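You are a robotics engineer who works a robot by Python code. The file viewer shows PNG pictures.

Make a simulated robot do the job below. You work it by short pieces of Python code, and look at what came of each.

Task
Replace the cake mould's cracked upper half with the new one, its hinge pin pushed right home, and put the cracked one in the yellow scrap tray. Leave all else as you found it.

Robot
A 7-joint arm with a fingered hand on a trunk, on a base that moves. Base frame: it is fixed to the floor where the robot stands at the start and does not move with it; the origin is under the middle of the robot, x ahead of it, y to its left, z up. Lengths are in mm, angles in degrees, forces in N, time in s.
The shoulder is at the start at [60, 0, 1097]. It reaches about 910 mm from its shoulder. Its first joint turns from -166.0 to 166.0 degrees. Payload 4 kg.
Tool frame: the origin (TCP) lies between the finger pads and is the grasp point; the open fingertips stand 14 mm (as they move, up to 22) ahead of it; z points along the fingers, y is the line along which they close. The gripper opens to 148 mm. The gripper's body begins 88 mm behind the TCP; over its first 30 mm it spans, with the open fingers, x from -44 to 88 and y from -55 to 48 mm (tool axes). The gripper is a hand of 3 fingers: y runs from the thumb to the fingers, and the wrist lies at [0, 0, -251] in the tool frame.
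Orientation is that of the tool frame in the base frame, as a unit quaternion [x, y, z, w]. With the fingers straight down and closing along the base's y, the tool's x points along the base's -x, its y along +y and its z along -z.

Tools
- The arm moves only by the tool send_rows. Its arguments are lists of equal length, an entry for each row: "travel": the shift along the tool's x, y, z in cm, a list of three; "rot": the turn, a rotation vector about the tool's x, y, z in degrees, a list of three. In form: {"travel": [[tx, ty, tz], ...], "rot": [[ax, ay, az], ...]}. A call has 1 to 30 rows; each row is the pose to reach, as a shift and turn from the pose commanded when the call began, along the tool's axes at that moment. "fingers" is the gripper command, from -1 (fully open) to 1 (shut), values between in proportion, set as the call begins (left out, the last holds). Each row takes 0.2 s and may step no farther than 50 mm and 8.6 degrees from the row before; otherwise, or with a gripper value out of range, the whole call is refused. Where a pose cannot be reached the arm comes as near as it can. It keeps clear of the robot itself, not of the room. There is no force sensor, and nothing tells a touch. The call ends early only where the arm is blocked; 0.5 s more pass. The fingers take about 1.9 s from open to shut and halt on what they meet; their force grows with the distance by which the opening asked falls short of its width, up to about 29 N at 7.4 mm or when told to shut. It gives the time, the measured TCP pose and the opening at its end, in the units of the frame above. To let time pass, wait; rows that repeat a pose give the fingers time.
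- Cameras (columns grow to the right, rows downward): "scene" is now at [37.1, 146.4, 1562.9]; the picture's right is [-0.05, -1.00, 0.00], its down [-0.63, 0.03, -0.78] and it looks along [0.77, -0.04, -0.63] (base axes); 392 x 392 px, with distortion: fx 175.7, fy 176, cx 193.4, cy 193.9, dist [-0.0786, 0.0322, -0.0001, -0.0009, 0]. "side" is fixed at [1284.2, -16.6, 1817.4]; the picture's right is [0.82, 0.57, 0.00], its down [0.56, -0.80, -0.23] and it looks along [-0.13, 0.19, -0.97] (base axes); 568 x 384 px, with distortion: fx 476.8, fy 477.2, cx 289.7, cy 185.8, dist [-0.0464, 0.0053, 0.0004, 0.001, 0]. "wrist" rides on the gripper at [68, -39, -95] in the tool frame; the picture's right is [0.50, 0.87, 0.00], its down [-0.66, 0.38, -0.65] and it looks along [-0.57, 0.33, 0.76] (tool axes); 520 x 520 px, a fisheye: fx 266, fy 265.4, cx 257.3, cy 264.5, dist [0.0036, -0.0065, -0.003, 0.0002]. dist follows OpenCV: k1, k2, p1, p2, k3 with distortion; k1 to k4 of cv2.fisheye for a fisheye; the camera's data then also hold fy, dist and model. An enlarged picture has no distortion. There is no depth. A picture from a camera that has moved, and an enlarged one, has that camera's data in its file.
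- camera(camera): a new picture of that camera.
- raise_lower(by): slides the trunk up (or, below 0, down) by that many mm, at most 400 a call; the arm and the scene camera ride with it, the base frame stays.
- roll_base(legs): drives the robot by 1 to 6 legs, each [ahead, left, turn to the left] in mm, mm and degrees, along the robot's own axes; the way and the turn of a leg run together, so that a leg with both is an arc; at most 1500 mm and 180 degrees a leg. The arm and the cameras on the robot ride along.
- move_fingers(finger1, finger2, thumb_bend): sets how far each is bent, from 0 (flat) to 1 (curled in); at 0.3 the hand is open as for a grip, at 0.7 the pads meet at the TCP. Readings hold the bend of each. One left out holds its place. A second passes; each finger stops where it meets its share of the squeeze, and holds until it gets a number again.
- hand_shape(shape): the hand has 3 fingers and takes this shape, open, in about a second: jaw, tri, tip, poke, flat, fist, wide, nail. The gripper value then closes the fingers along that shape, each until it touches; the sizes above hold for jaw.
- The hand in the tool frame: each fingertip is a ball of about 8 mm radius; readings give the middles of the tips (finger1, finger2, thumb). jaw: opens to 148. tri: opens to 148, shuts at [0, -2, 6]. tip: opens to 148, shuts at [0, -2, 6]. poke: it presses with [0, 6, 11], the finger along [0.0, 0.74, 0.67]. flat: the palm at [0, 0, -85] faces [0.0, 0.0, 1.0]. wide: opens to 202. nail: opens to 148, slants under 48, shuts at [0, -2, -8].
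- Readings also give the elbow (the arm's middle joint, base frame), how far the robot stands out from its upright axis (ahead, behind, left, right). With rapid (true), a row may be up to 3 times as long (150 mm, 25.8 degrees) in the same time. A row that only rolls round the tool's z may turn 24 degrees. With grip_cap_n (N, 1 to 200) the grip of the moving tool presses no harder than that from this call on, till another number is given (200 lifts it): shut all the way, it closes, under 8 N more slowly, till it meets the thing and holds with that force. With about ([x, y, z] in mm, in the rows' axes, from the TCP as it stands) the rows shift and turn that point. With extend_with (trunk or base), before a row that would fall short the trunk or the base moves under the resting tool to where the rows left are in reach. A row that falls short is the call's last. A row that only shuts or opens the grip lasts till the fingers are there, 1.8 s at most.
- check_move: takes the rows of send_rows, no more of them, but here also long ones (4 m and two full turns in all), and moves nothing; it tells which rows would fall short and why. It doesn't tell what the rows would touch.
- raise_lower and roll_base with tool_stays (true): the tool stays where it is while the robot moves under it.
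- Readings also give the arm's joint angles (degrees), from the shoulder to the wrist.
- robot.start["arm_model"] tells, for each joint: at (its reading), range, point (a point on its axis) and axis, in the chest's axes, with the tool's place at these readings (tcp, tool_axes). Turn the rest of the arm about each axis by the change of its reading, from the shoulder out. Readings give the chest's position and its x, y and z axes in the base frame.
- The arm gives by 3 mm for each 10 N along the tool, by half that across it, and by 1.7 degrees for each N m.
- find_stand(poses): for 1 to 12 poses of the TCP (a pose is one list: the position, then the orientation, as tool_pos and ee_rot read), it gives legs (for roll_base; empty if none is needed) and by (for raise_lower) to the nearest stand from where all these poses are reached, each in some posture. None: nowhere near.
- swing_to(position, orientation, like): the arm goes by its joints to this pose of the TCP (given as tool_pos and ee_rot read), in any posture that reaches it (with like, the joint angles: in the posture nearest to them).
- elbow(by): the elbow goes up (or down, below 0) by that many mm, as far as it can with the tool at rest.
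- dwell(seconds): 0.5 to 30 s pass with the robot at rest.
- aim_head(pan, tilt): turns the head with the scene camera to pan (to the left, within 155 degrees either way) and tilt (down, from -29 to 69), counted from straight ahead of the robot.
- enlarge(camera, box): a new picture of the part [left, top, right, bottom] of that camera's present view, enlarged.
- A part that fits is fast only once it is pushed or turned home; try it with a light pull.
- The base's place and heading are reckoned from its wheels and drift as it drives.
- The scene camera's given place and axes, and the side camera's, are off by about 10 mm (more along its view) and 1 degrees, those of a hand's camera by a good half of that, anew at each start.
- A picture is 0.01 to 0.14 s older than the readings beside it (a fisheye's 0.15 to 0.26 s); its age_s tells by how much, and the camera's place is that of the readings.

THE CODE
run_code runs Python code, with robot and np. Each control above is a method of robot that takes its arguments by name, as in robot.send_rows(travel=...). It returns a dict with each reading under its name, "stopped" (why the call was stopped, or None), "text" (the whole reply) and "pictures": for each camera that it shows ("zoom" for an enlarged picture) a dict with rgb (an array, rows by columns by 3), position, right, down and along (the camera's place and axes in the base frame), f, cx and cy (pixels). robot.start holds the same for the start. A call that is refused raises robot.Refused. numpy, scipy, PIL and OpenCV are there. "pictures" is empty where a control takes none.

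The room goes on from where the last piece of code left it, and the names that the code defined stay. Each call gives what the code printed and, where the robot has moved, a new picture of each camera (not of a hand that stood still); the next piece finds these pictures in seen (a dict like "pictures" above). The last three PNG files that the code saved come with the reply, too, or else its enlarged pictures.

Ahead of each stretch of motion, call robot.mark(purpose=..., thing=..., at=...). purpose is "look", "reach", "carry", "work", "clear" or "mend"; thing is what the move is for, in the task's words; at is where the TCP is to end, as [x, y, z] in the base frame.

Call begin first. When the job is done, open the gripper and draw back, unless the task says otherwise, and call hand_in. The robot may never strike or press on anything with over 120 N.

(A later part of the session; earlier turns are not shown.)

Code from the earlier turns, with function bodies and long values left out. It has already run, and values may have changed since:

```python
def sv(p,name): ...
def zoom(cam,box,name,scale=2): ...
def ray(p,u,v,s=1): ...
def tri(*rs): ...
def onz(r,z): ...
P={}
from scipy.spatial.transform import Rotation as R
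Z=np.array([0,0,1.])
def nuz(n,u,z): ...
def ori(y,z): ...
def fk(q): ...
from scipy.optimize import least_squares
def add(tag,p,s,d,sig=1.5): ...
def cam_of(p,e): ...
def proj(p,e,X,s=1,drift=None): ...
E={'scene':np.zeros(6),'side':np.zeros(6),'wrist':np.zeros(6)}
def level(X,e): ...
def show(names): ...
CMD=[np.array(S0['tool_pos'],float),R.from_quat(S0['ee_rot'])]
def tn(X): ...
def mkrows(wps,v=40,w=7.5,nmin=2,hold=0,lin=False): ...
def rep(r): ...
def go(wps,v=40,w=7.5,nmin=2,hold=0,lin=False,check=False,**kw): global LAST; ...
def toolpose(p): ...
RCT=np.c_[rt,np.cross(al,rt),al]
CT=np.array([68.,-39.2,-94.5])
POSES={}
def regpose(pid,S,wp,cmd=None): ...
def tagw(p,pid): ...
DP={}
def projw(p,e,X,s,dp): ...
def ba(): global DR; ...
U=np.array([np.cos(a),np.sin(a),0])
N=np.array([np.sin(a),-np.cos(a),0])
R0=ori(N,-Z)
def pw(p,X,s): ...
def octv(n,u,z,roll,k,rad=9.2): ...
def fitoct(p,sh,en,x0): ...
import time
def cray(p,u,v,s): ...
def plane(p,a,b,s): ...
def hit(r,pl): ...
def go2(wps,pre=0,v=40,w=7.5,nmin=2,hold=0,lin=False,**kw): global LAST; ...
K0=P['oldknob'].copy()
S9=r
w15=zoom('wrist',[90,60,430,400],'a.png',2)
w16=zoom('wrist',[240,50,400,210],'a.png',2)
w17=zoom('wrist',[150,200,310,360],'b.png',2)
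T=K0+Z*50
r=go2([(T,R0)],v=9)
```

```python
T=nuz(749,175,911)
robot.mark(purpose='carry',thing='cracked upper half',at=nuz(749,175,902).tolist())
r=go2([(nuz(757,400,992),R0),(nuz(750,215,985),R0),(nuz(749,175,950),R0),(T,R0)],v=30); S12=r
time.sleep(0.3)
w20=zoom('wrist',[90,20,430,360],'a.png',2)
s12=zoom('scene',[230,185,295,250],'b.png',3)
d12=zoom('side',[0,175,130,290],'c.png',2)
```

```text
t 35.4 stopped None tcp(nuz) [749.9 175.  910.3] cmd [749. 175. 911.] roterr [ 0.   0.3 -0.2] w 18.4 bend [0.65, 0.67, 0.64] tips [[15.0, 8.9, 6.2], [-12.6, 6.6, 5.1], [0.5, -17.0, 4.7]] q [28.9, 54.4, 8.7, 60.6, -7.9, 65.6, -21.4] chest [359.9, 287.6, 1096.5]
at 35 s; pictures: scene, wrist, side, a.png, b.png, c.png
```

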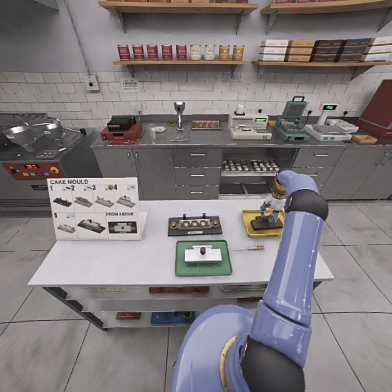

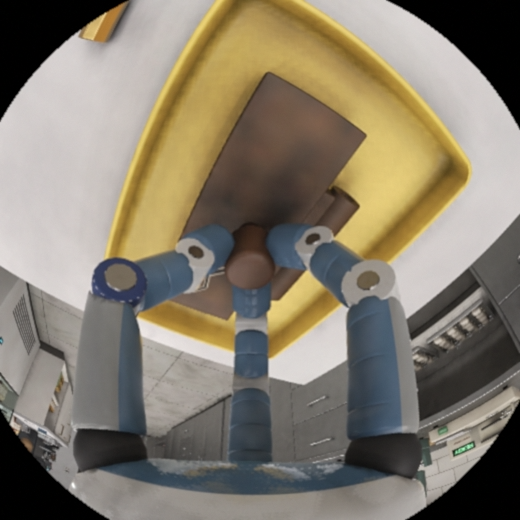

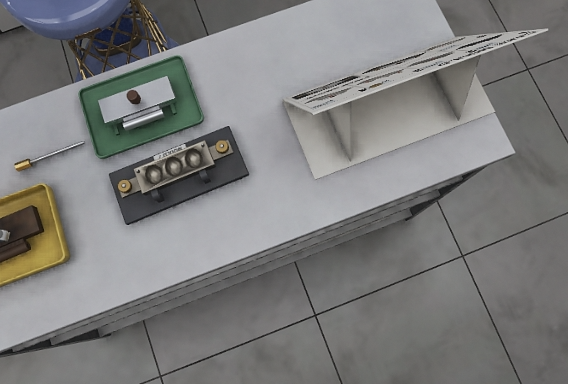

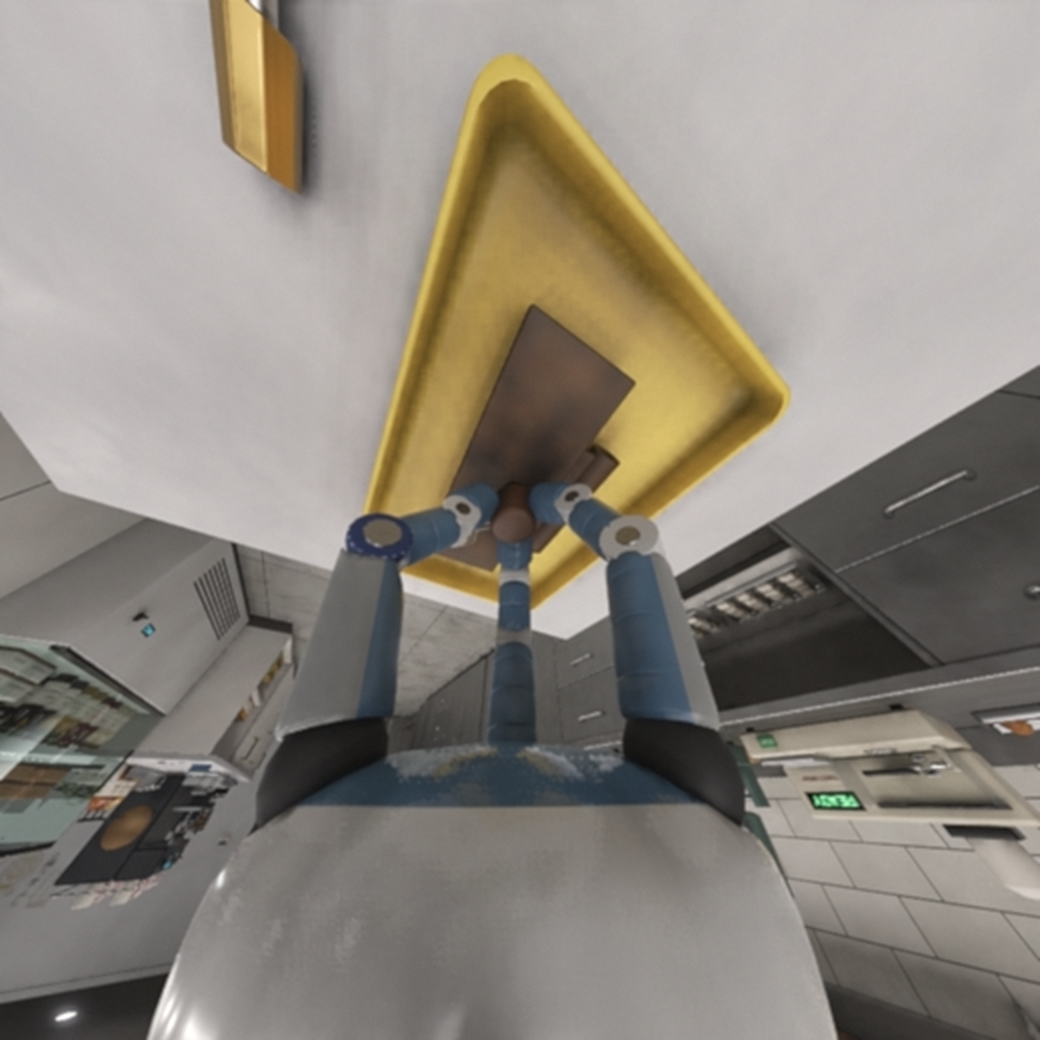

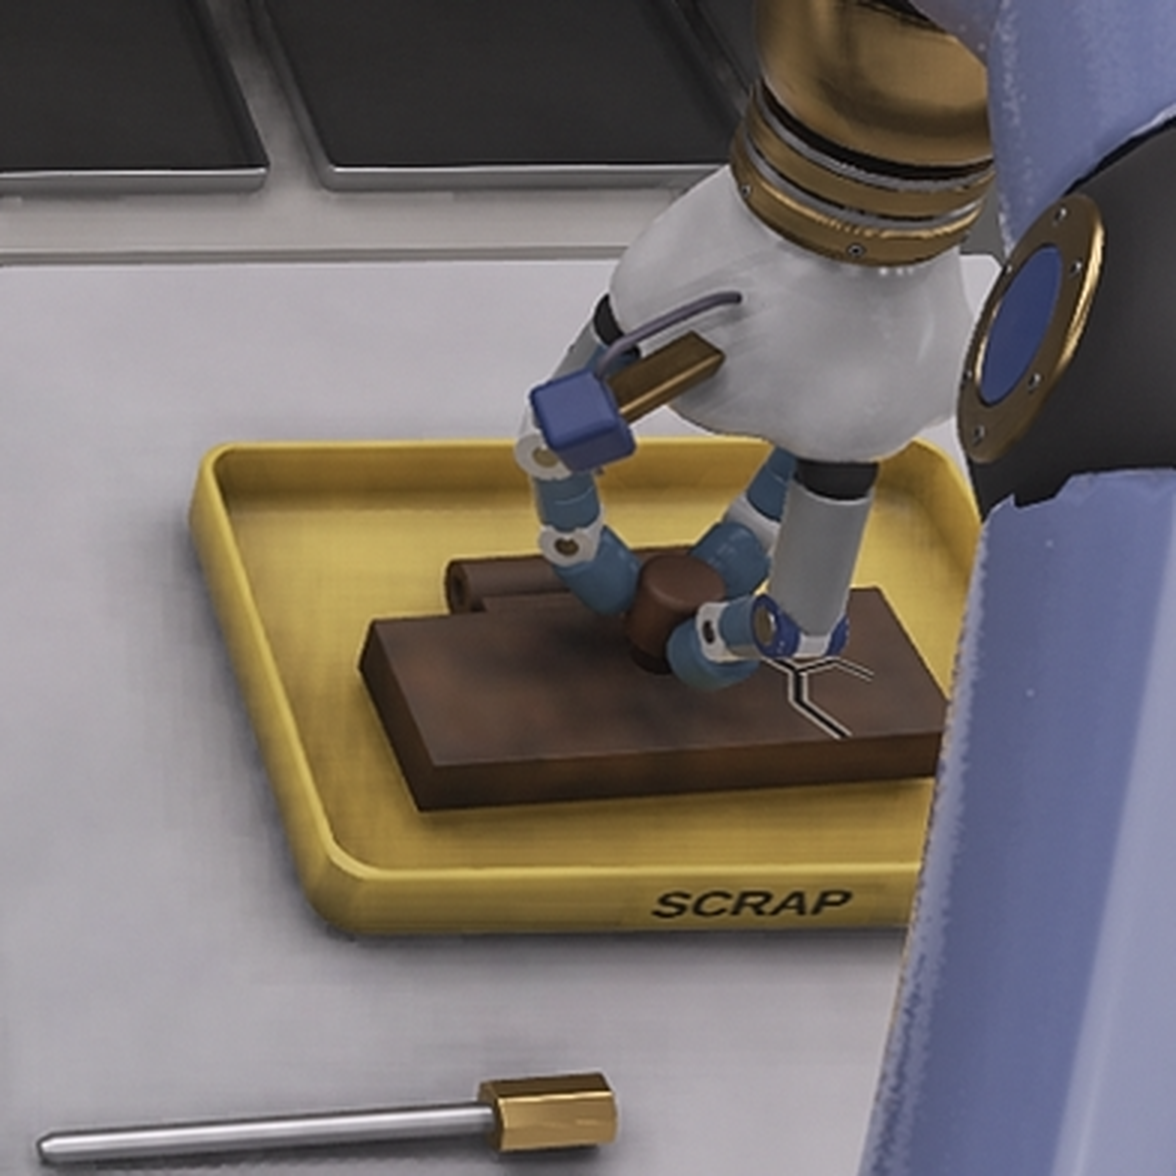

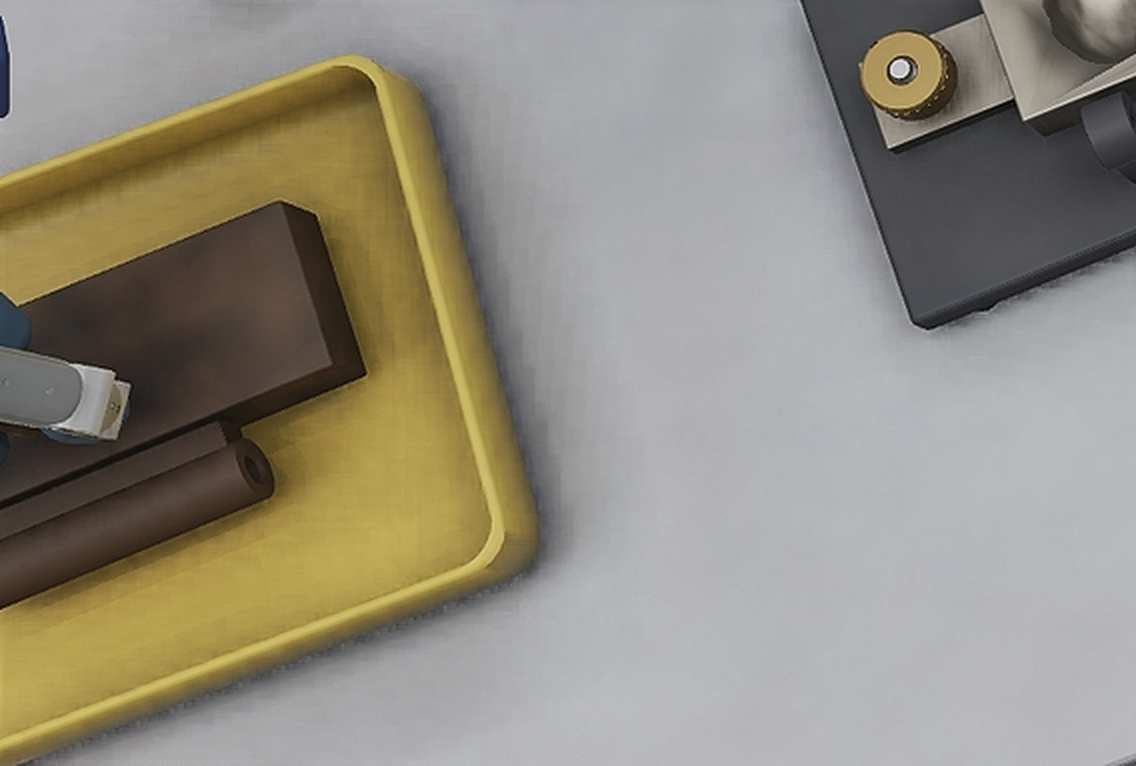

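```python
T=nuz(749,175,902)
r=go2([(T,R0)],v=4); S13=r
time.sleep(0.3)
d13=zoom('side',[125,135,220,199],'a.png',2)
s13=zoom('scene',[162,195,227,260],'b.png',3)
w21=zoom('wrist',[90,60,430,400],'c.png',2)
```

```text
t 36.1 stopped None tcp(nuz) [749.7 174.2 903.4] cmd [749. 175. 902.] roterr [-0.1  0.1 -0.2] w 18.5 bend [0.66, 0.67, 0.64] tips [[15.0, 8.9, 6.2], [-12.6, 6.6, 5.1], [0.5, -17.0, 4.7]] q [29.0, 54.8, 8.7, 61.1, -7.9, 64.6, -21.5] chest [359.7, 287.7, 1096.6]
at 36 s; pictures: scene, wrist, side, a.png, b.png, c.png
```

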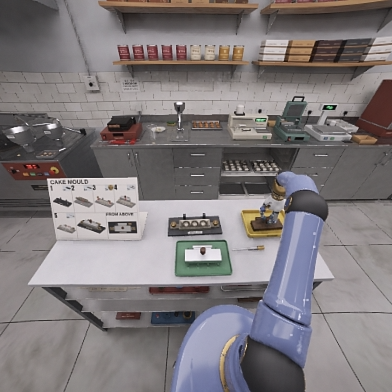

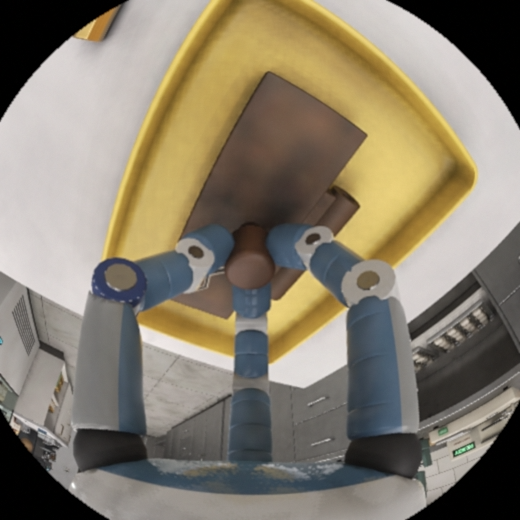

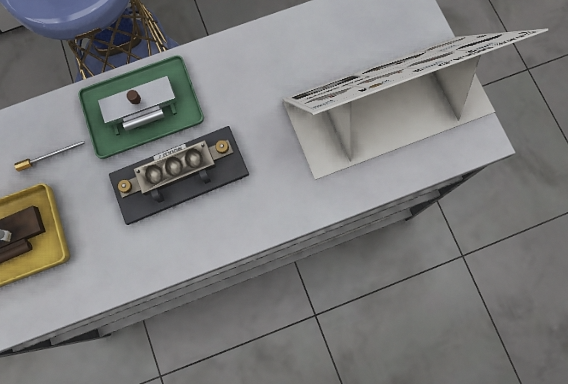

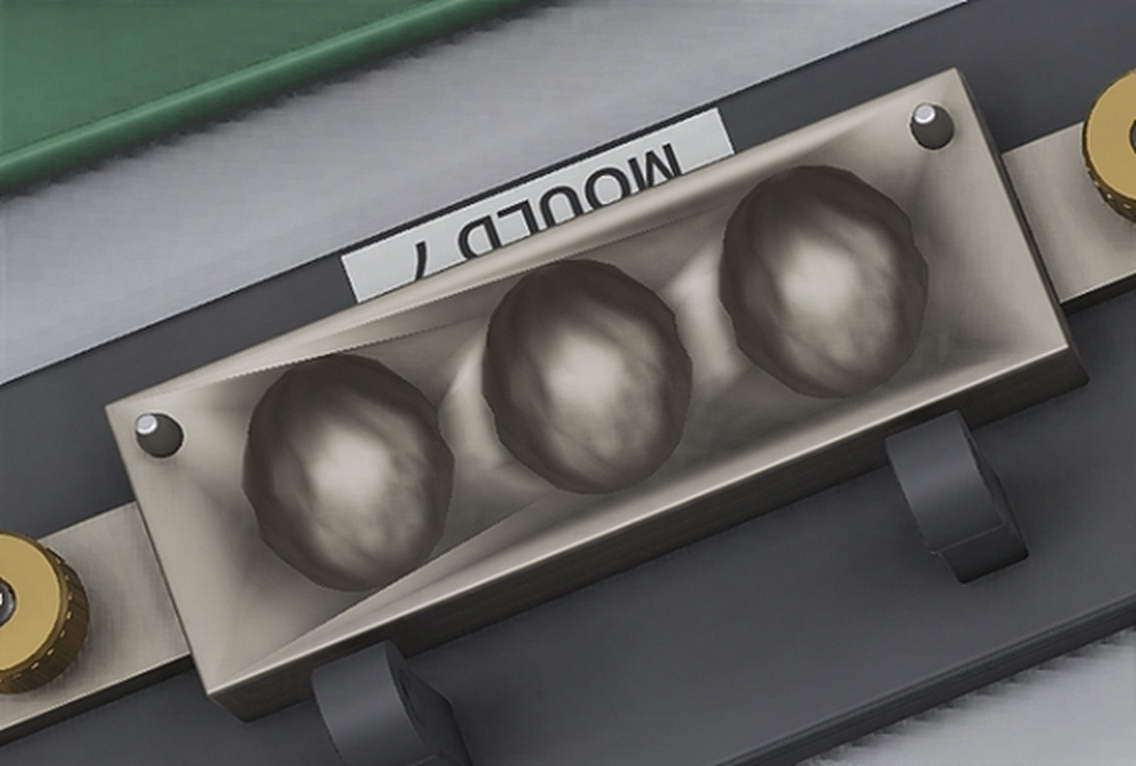

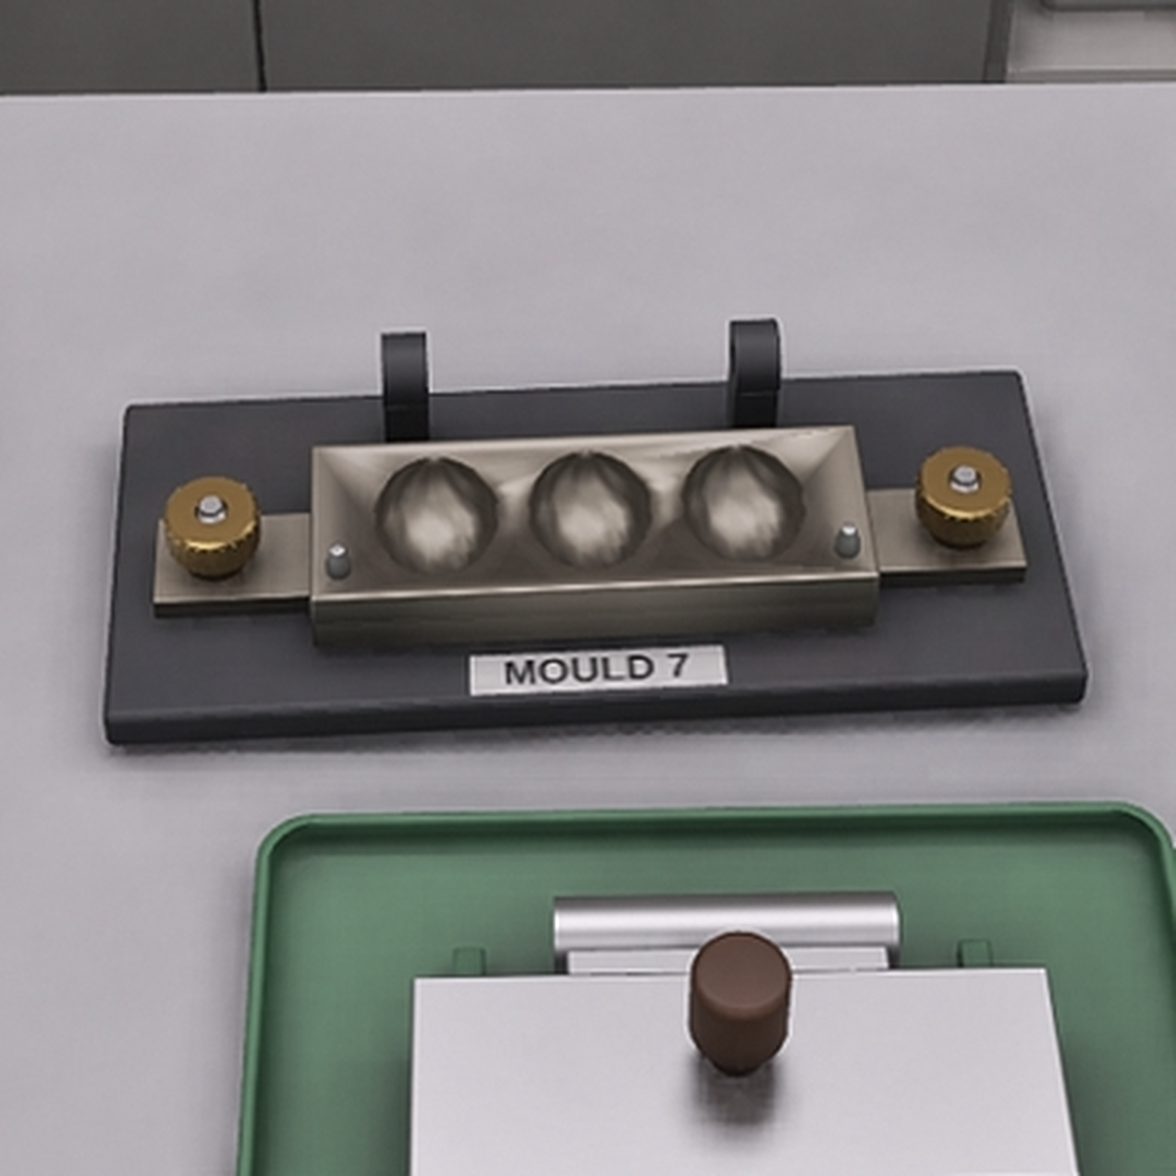

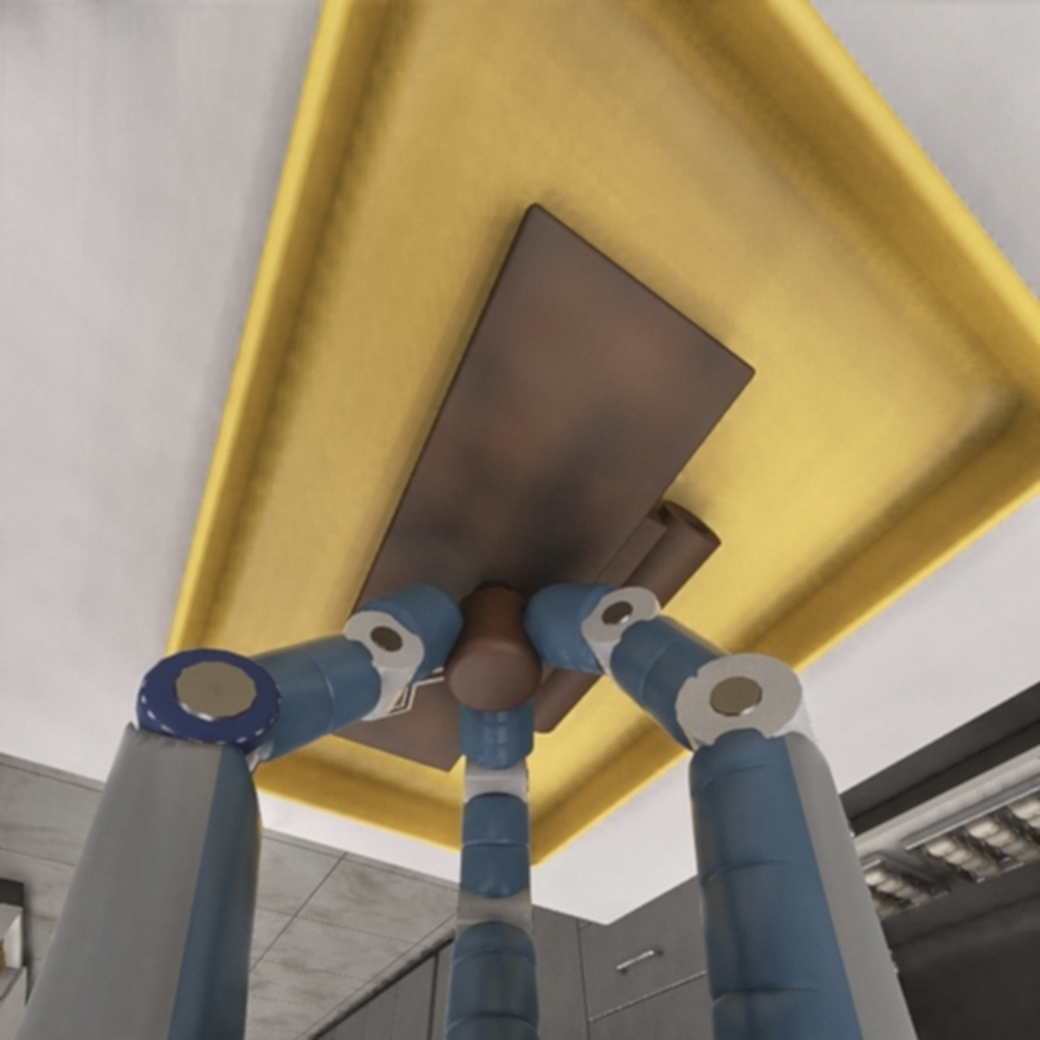

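```python
def lidpose(pre):
    c=np.mean([P[pre+k] for k in ('FL','FR','BL','BR')],0); d=P[pre+'FL']+P[pre+'BL']-P[pre+'FR']-P[pre+'BR']; return c,np.arctan2(d[1],d[0])
co,ao=lidpose('o'); cn,an=lidpose('n'); dR=R.from_rotvec([0,0,an-ao]); print(np.degrees([ao,an]),tn(co),tn(cn))
K1=cn+dR.apply(K0-co); print(tn(K1),tn(P['newknob'])); K1[:2]=(K1[:2]*2+P['newknob'][:2])/3
R1=dR*R0
p=CMD[0].copy()
robot.mark(purpose='clear',thing='cracked upper half',at=(p+Z*40).tolist())
r=go2([(p+Z*40,R0)],pre=3,v=20,fingers=0.3)
robot.mark(purpose='reach',thing='new upper half',at=K1.tolist())
r=go2([(nuz(715,250,965),R0),(nuz(610,470,968),R1),(K1+Z*35,R1),(K1,R1)],v=38); S14=r
time.sleep(0.3)
w22=zoom('wrist',[90,60,430,400],'a.png',2); regpose('S14',S14,w22,CMD[0]); tagw(w22,'S14'); DP['S14']=np.zeros(3)
w23=zoom('wrist',[240,50,400,210],'b.png',2); tagw(w23,'S14')
w24=zoom('wrist',[150,200,310,360],'c.png',2); tagw(w24,'S14')
```

```text
[57.2 55.2] [754.9 548.  911.5] [582.1 522.8 885.5]
[587.5 522.8 913. ] [588.1 523.  918.6]
t 38.6 stopped None tcp(nuz) [748.9 174.2 941.2] cmd [749. 175. 942.] roterr [-0.   0.2 -0.2] w 51.3 bend [0.56, 0.56, 0.56] tips [[29.1, 17.1, 6.2], [-29.9, 17.3, 5.8], [-0.1, -34.4, 5.7]] q [28.9, 52.3, 8.8, 59.1, -7.5, 69.2, -21.8] chest [359.7, 287.7, 1096.5]
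t 41.8 stopped None tcp(nuz) [588.  523.3 913.5] cmd [587.7 522.8 913. ] roterr [0.2 0.1 0.4] w 51.3 bend [0.56, 0.56, 0.56] tips [[29.1, 17.1, 6.2], [-29.9, 17.3, 5.8], [-0.1, -34.4, 5.7]] q [-0.3, 22.9, 15.7, 119.2, -9.2, 39.1, 22.5] chest [359.8, 287.9, 1097.0]
at 42 s; pictures: scene, wrist, side, a.png, b.png, c.png
```

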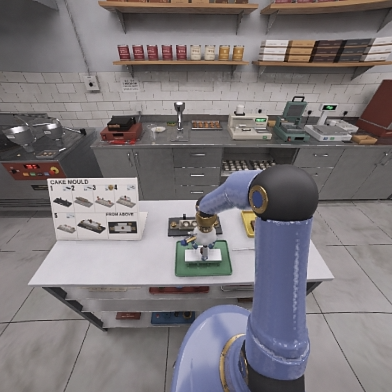

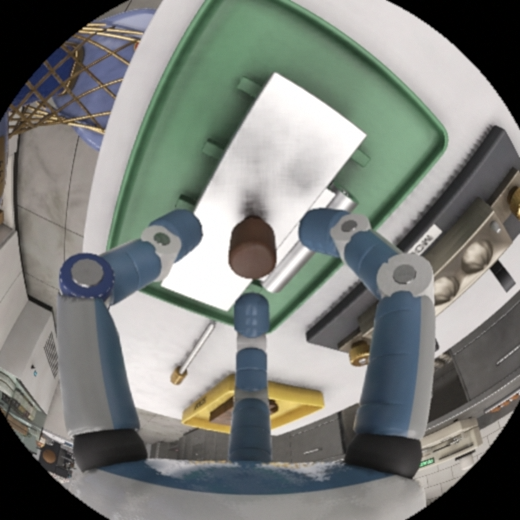

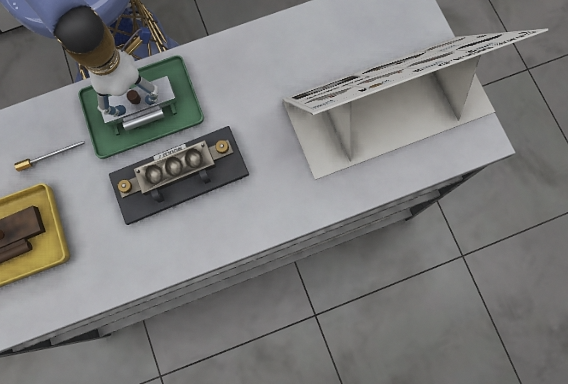

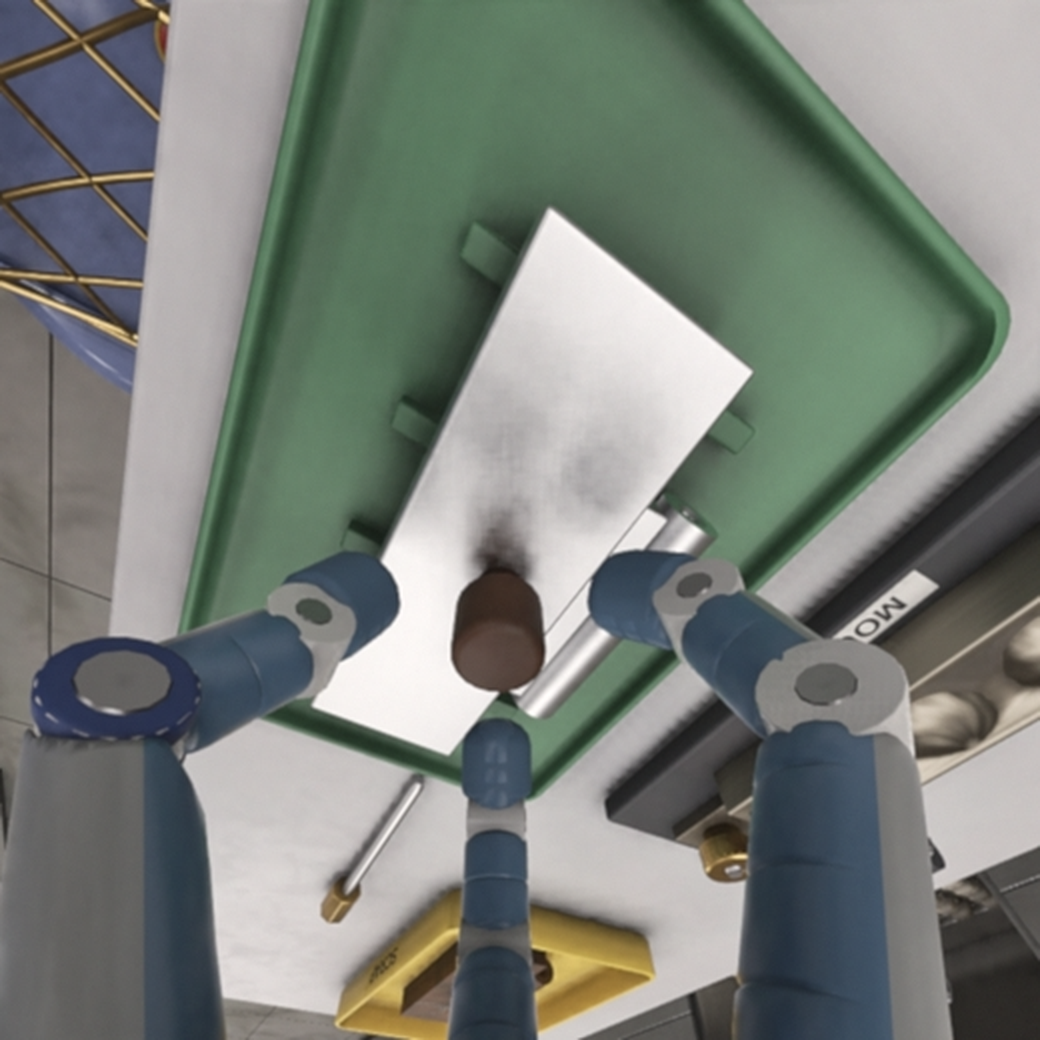

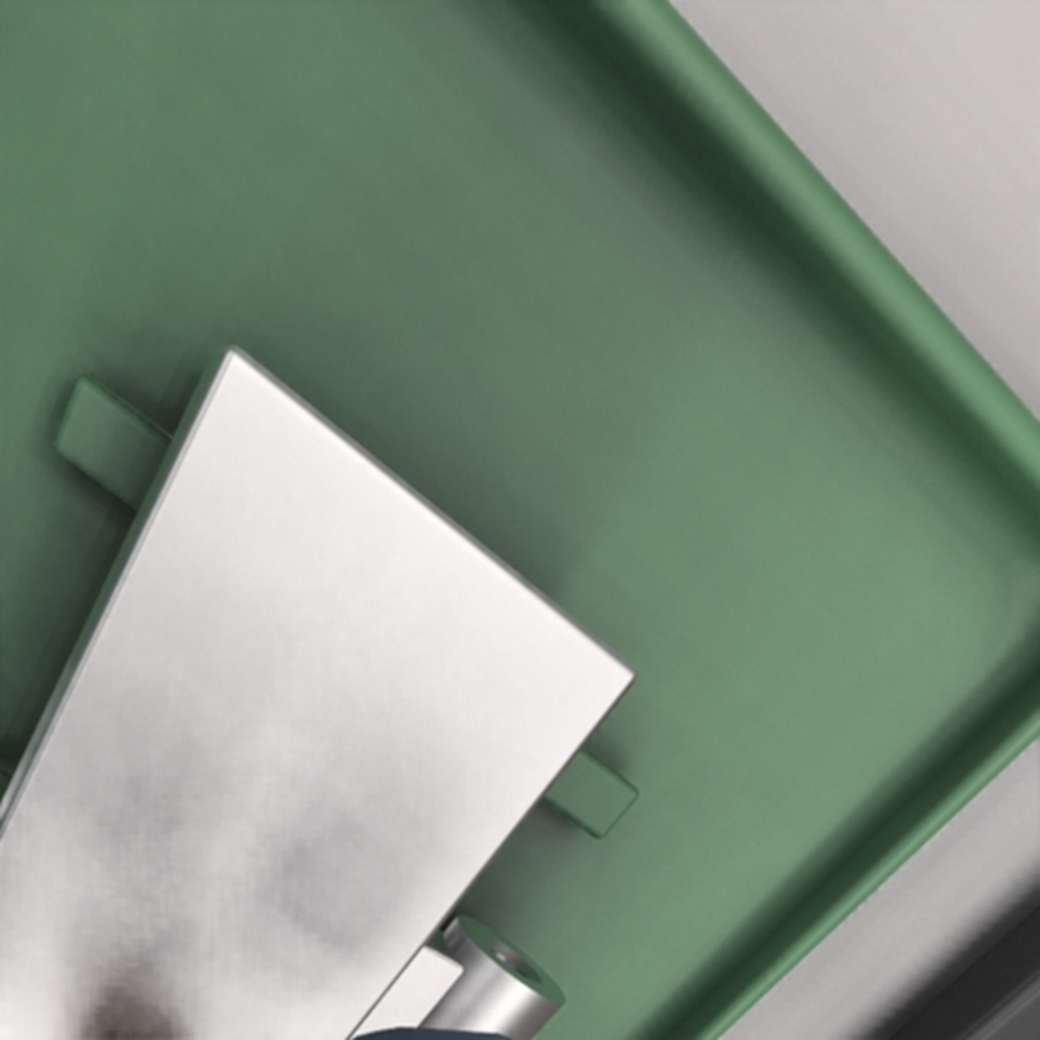

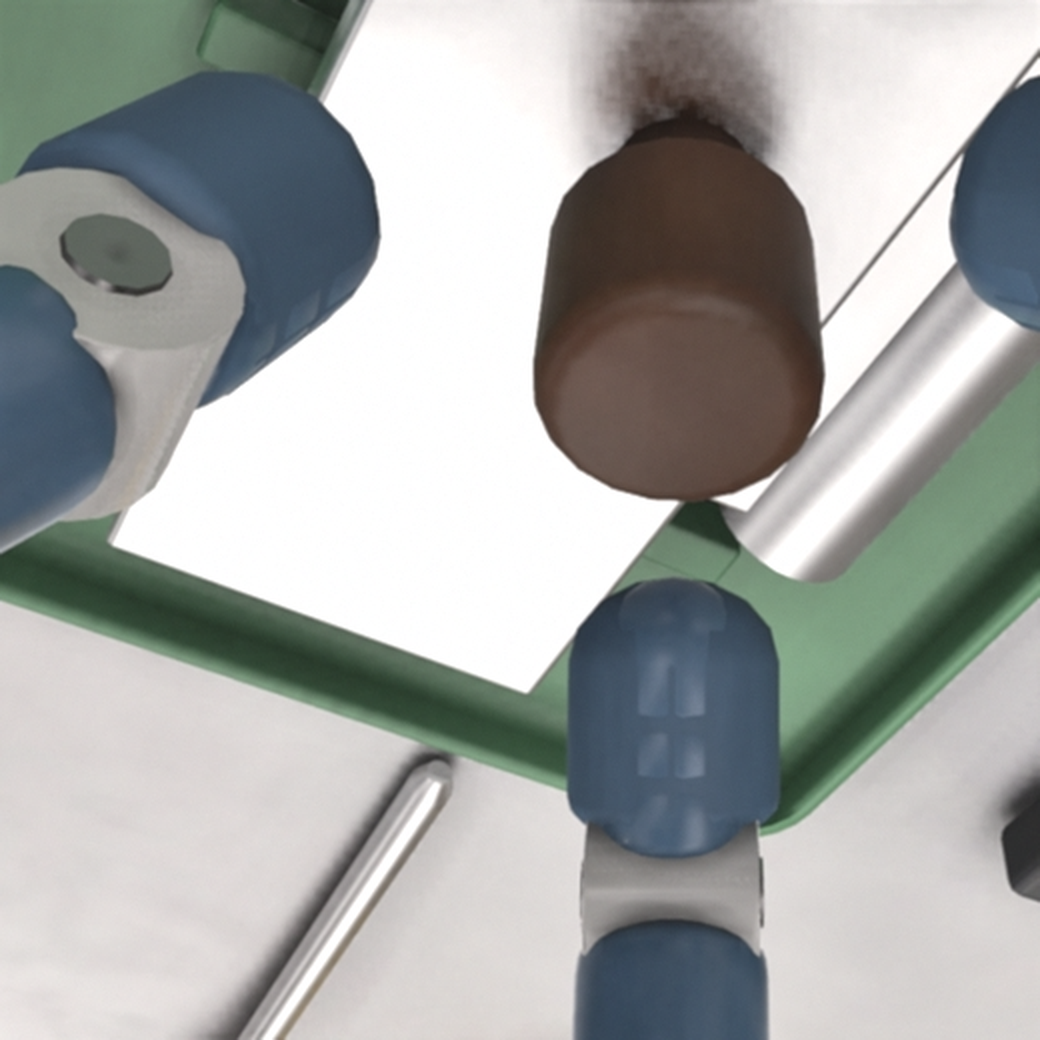

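```python
LL,LW=154.6,55.1
LC={'FL':np.array([-LW/2,LL/2,0]),'BL':np.array([LW/2,LL/2,0]),'FR':np.array([-LW/2,-LL/2,0]),'BR':np.array([LW/2,-LL/2,0])}
def ptool(p,Xt,s):
    # project tool-frame points into a wrist picture
    q=dict(p); q.update(position=CT,right=RCT[:,0],down=RCT[:,1],along=RCT[:,2])
    return proj(q,E['wrist'],Xt,s)
def nuz2tool(v): v=np.atleast_2d(v); return np.c_[v[:,1],v[:,0],-v[:,2]]
def fitlid(obs,tilt=0.3,extra=None):
    def f(x):
        Rl=R.from_rotvec(np.radians(x[3:6])); o=[]
        for k,p,uv in obs: o+=list((ptool(p,Rl.apply(nuz2tool(LC[k]))[0]+x[:3],2)-uv)/2)
        return o+list(x[3:5]/tilt)
    s=least_squares(f,[0,-5,27,0,0,0]); return s.x,s.fun
np.set_printoptions(precision=2,suppress=True)
xo=fitlid([('FL',w16,(203,350)),('BL',w16,(635,688)),('FR',w17,(79,579)),('BR',w17,(514,729))]); print('old',xo)
xn=fitlid([('FL',w23,(233,346)),('BL',w23,(635,676)),('FR',w24,(110,543)),('BR',w24,(528,693))]); print('new',xn)
print(tn(POSES['S14'][0]),tn(POSES['S9'][0]))
```

```text
old (array([ 0.46, -7.84, 27.97, -0.03,  0.05, -0.23]), array([ 0.15, -0.22, -0.26,  0.16,  0.08,  0.14,  0.01, -0.04, -0.12,
        0.17]))
new (array([ 1.92, -6.01, 33.87,  0.1 , -0.36,  0.2 ]), array([-0.87,  0.69,  1.13,  0.04, -1.38, -0.81,  1.41, -0.09,  0.34,
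       -1.21]))
[587.51 522.73 913.09] [761.16 548.16 938.64]
at 42 s; pictures: none, as the robot has not moved
```

```python
K1b=K1+R1.apply([1.2,2.0,5.3])
robot.mark(purpose='reach',thing='new upper half',at=K1b.tolist())
r=go2([(K1b,R1)],v=5)
r=go2([(K1b,R1)],nmin=2,fingers=1); S15=r
time.sleep(0.3)
w25=zoom('wrist',[240,50,400,210],'a.png',2)
w26=zoom('wrist',[150,200,310,360],'b.png',2)
s15=zoom('scene',[170,215,235,280],'c.png',3)
```

```text
t 42.5 stopped None tcp(nuz) [590.56 522.29 908.6 ] cmd [589.76 523.96 907.69] roterr [ 0.26 -0.01  0.27] w 51.3 bend [0.56, 0.56, 0.56] tips [[29.1, 17.1, 6.2], [-29.9, 17.3, 5.8], [-0.1, -34.4, 5.7]] q [-0.4, 23.8, 15.4, 119.0, -9.4, 38.5, 22.7] chest [359.8, 287.9, 1097.0]
t 45.1 stopped None tcp(nuz) [590.15 524.41 907.5 ] cmd [589.76 523.96 907.69] roterr [ 0.26 -0.01  0.37] w 19.8 bend [0.66, 0.67, 0.63] tips [[13.5, 8.6, 6.1], [-12.6, 7.6, 5.1], [0.2, -18.2, 4.8]] q [-0.6, 23.8, 15.4, 118.9, -9.5, 38.4, 22.8] chest [359.8, 287.9, 1097.0]
at 45 s; pictures: scene, wrist, side, a.png, b.png, c.png
```

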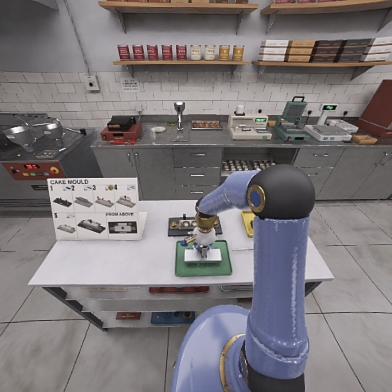

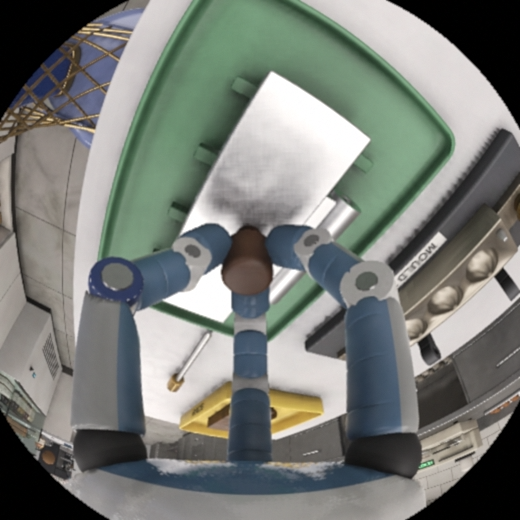

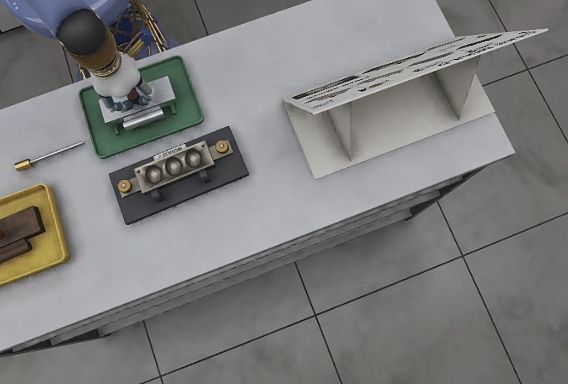

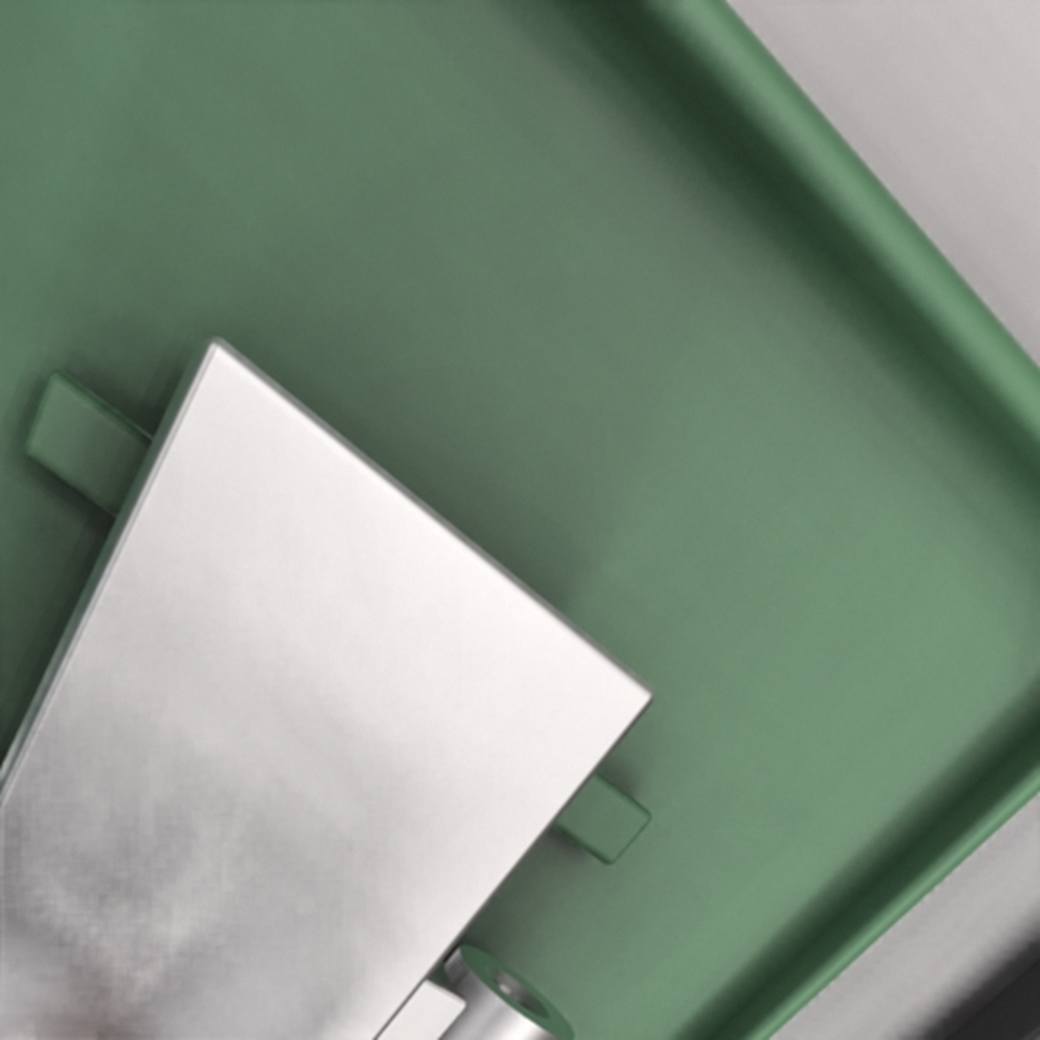

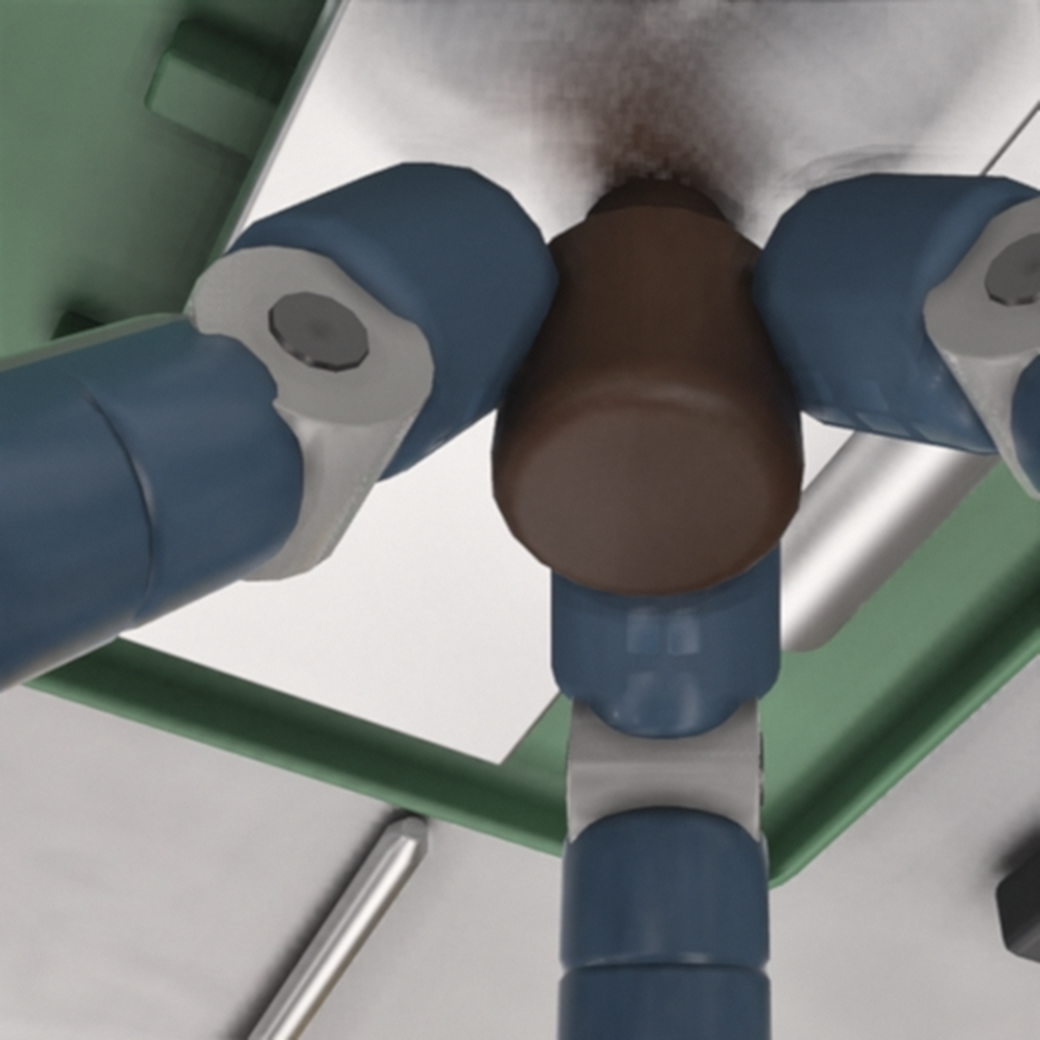

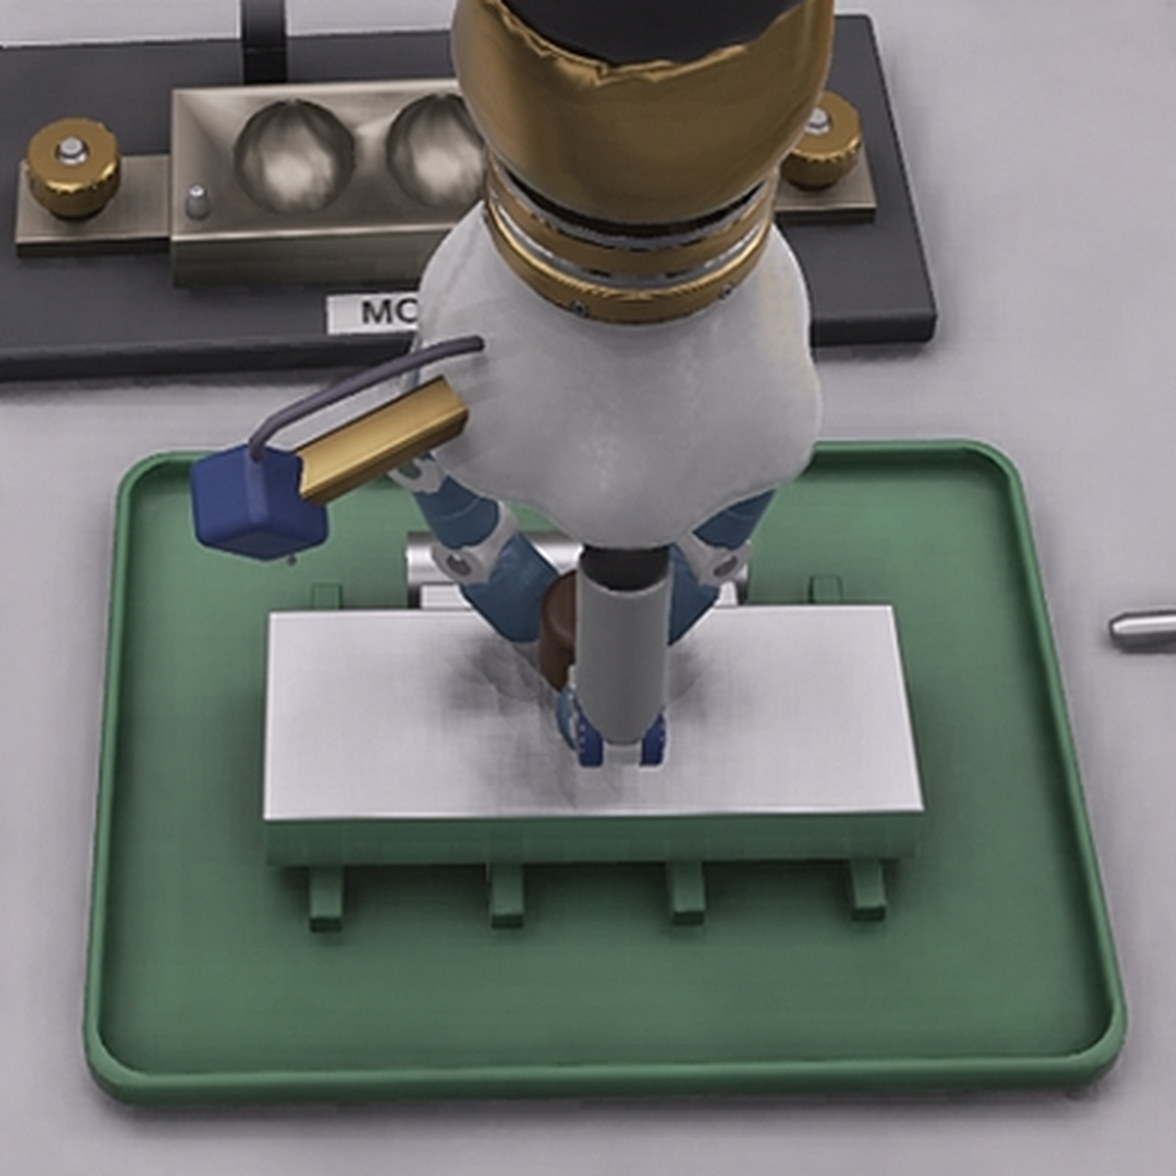

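```python
T=K0+Z*27
robot.mark(purpose='carry',thing='new upper half',at=K0.tolist())
r=go2([(K1b+Z*30,R1),(nuz(620,529,975),R1),(nuz(740,546,980),R0),(T,R0)],v=24); S16=r
time.sleep(0.4)
w27=zoom('wrist',[240,50,400,210],'a.png',2)
w28=zoom('wrist',[150,200,310,360],'b.png',2)
d16=zoom('side',[135,150,230,214],'c.png',2)
s16=zoom('scene',[162,190,227,255],'d.png',3)
```

```text
t 48.1 stopped None tcp(nuz) [761.72 549.18 966.7 ] cmd [760.33 548.12 966.  ] roterr [-0.05  0.16  0.22] w 20.1 bend [0.66, 0.68, 0.63] tips [[13.8, 7.8, 6.7], [-10.7, 6.8, 4.8], [0.3, -18.3, 5.5]] q [-4.3, 43.7, 14.2, 71.3, -10.7, 66.2, 17.9] chest [360.0, 287.8, 1097.0]
at 48 s; pictures: scene, wrist, side, b.png, c.png, d.png
```

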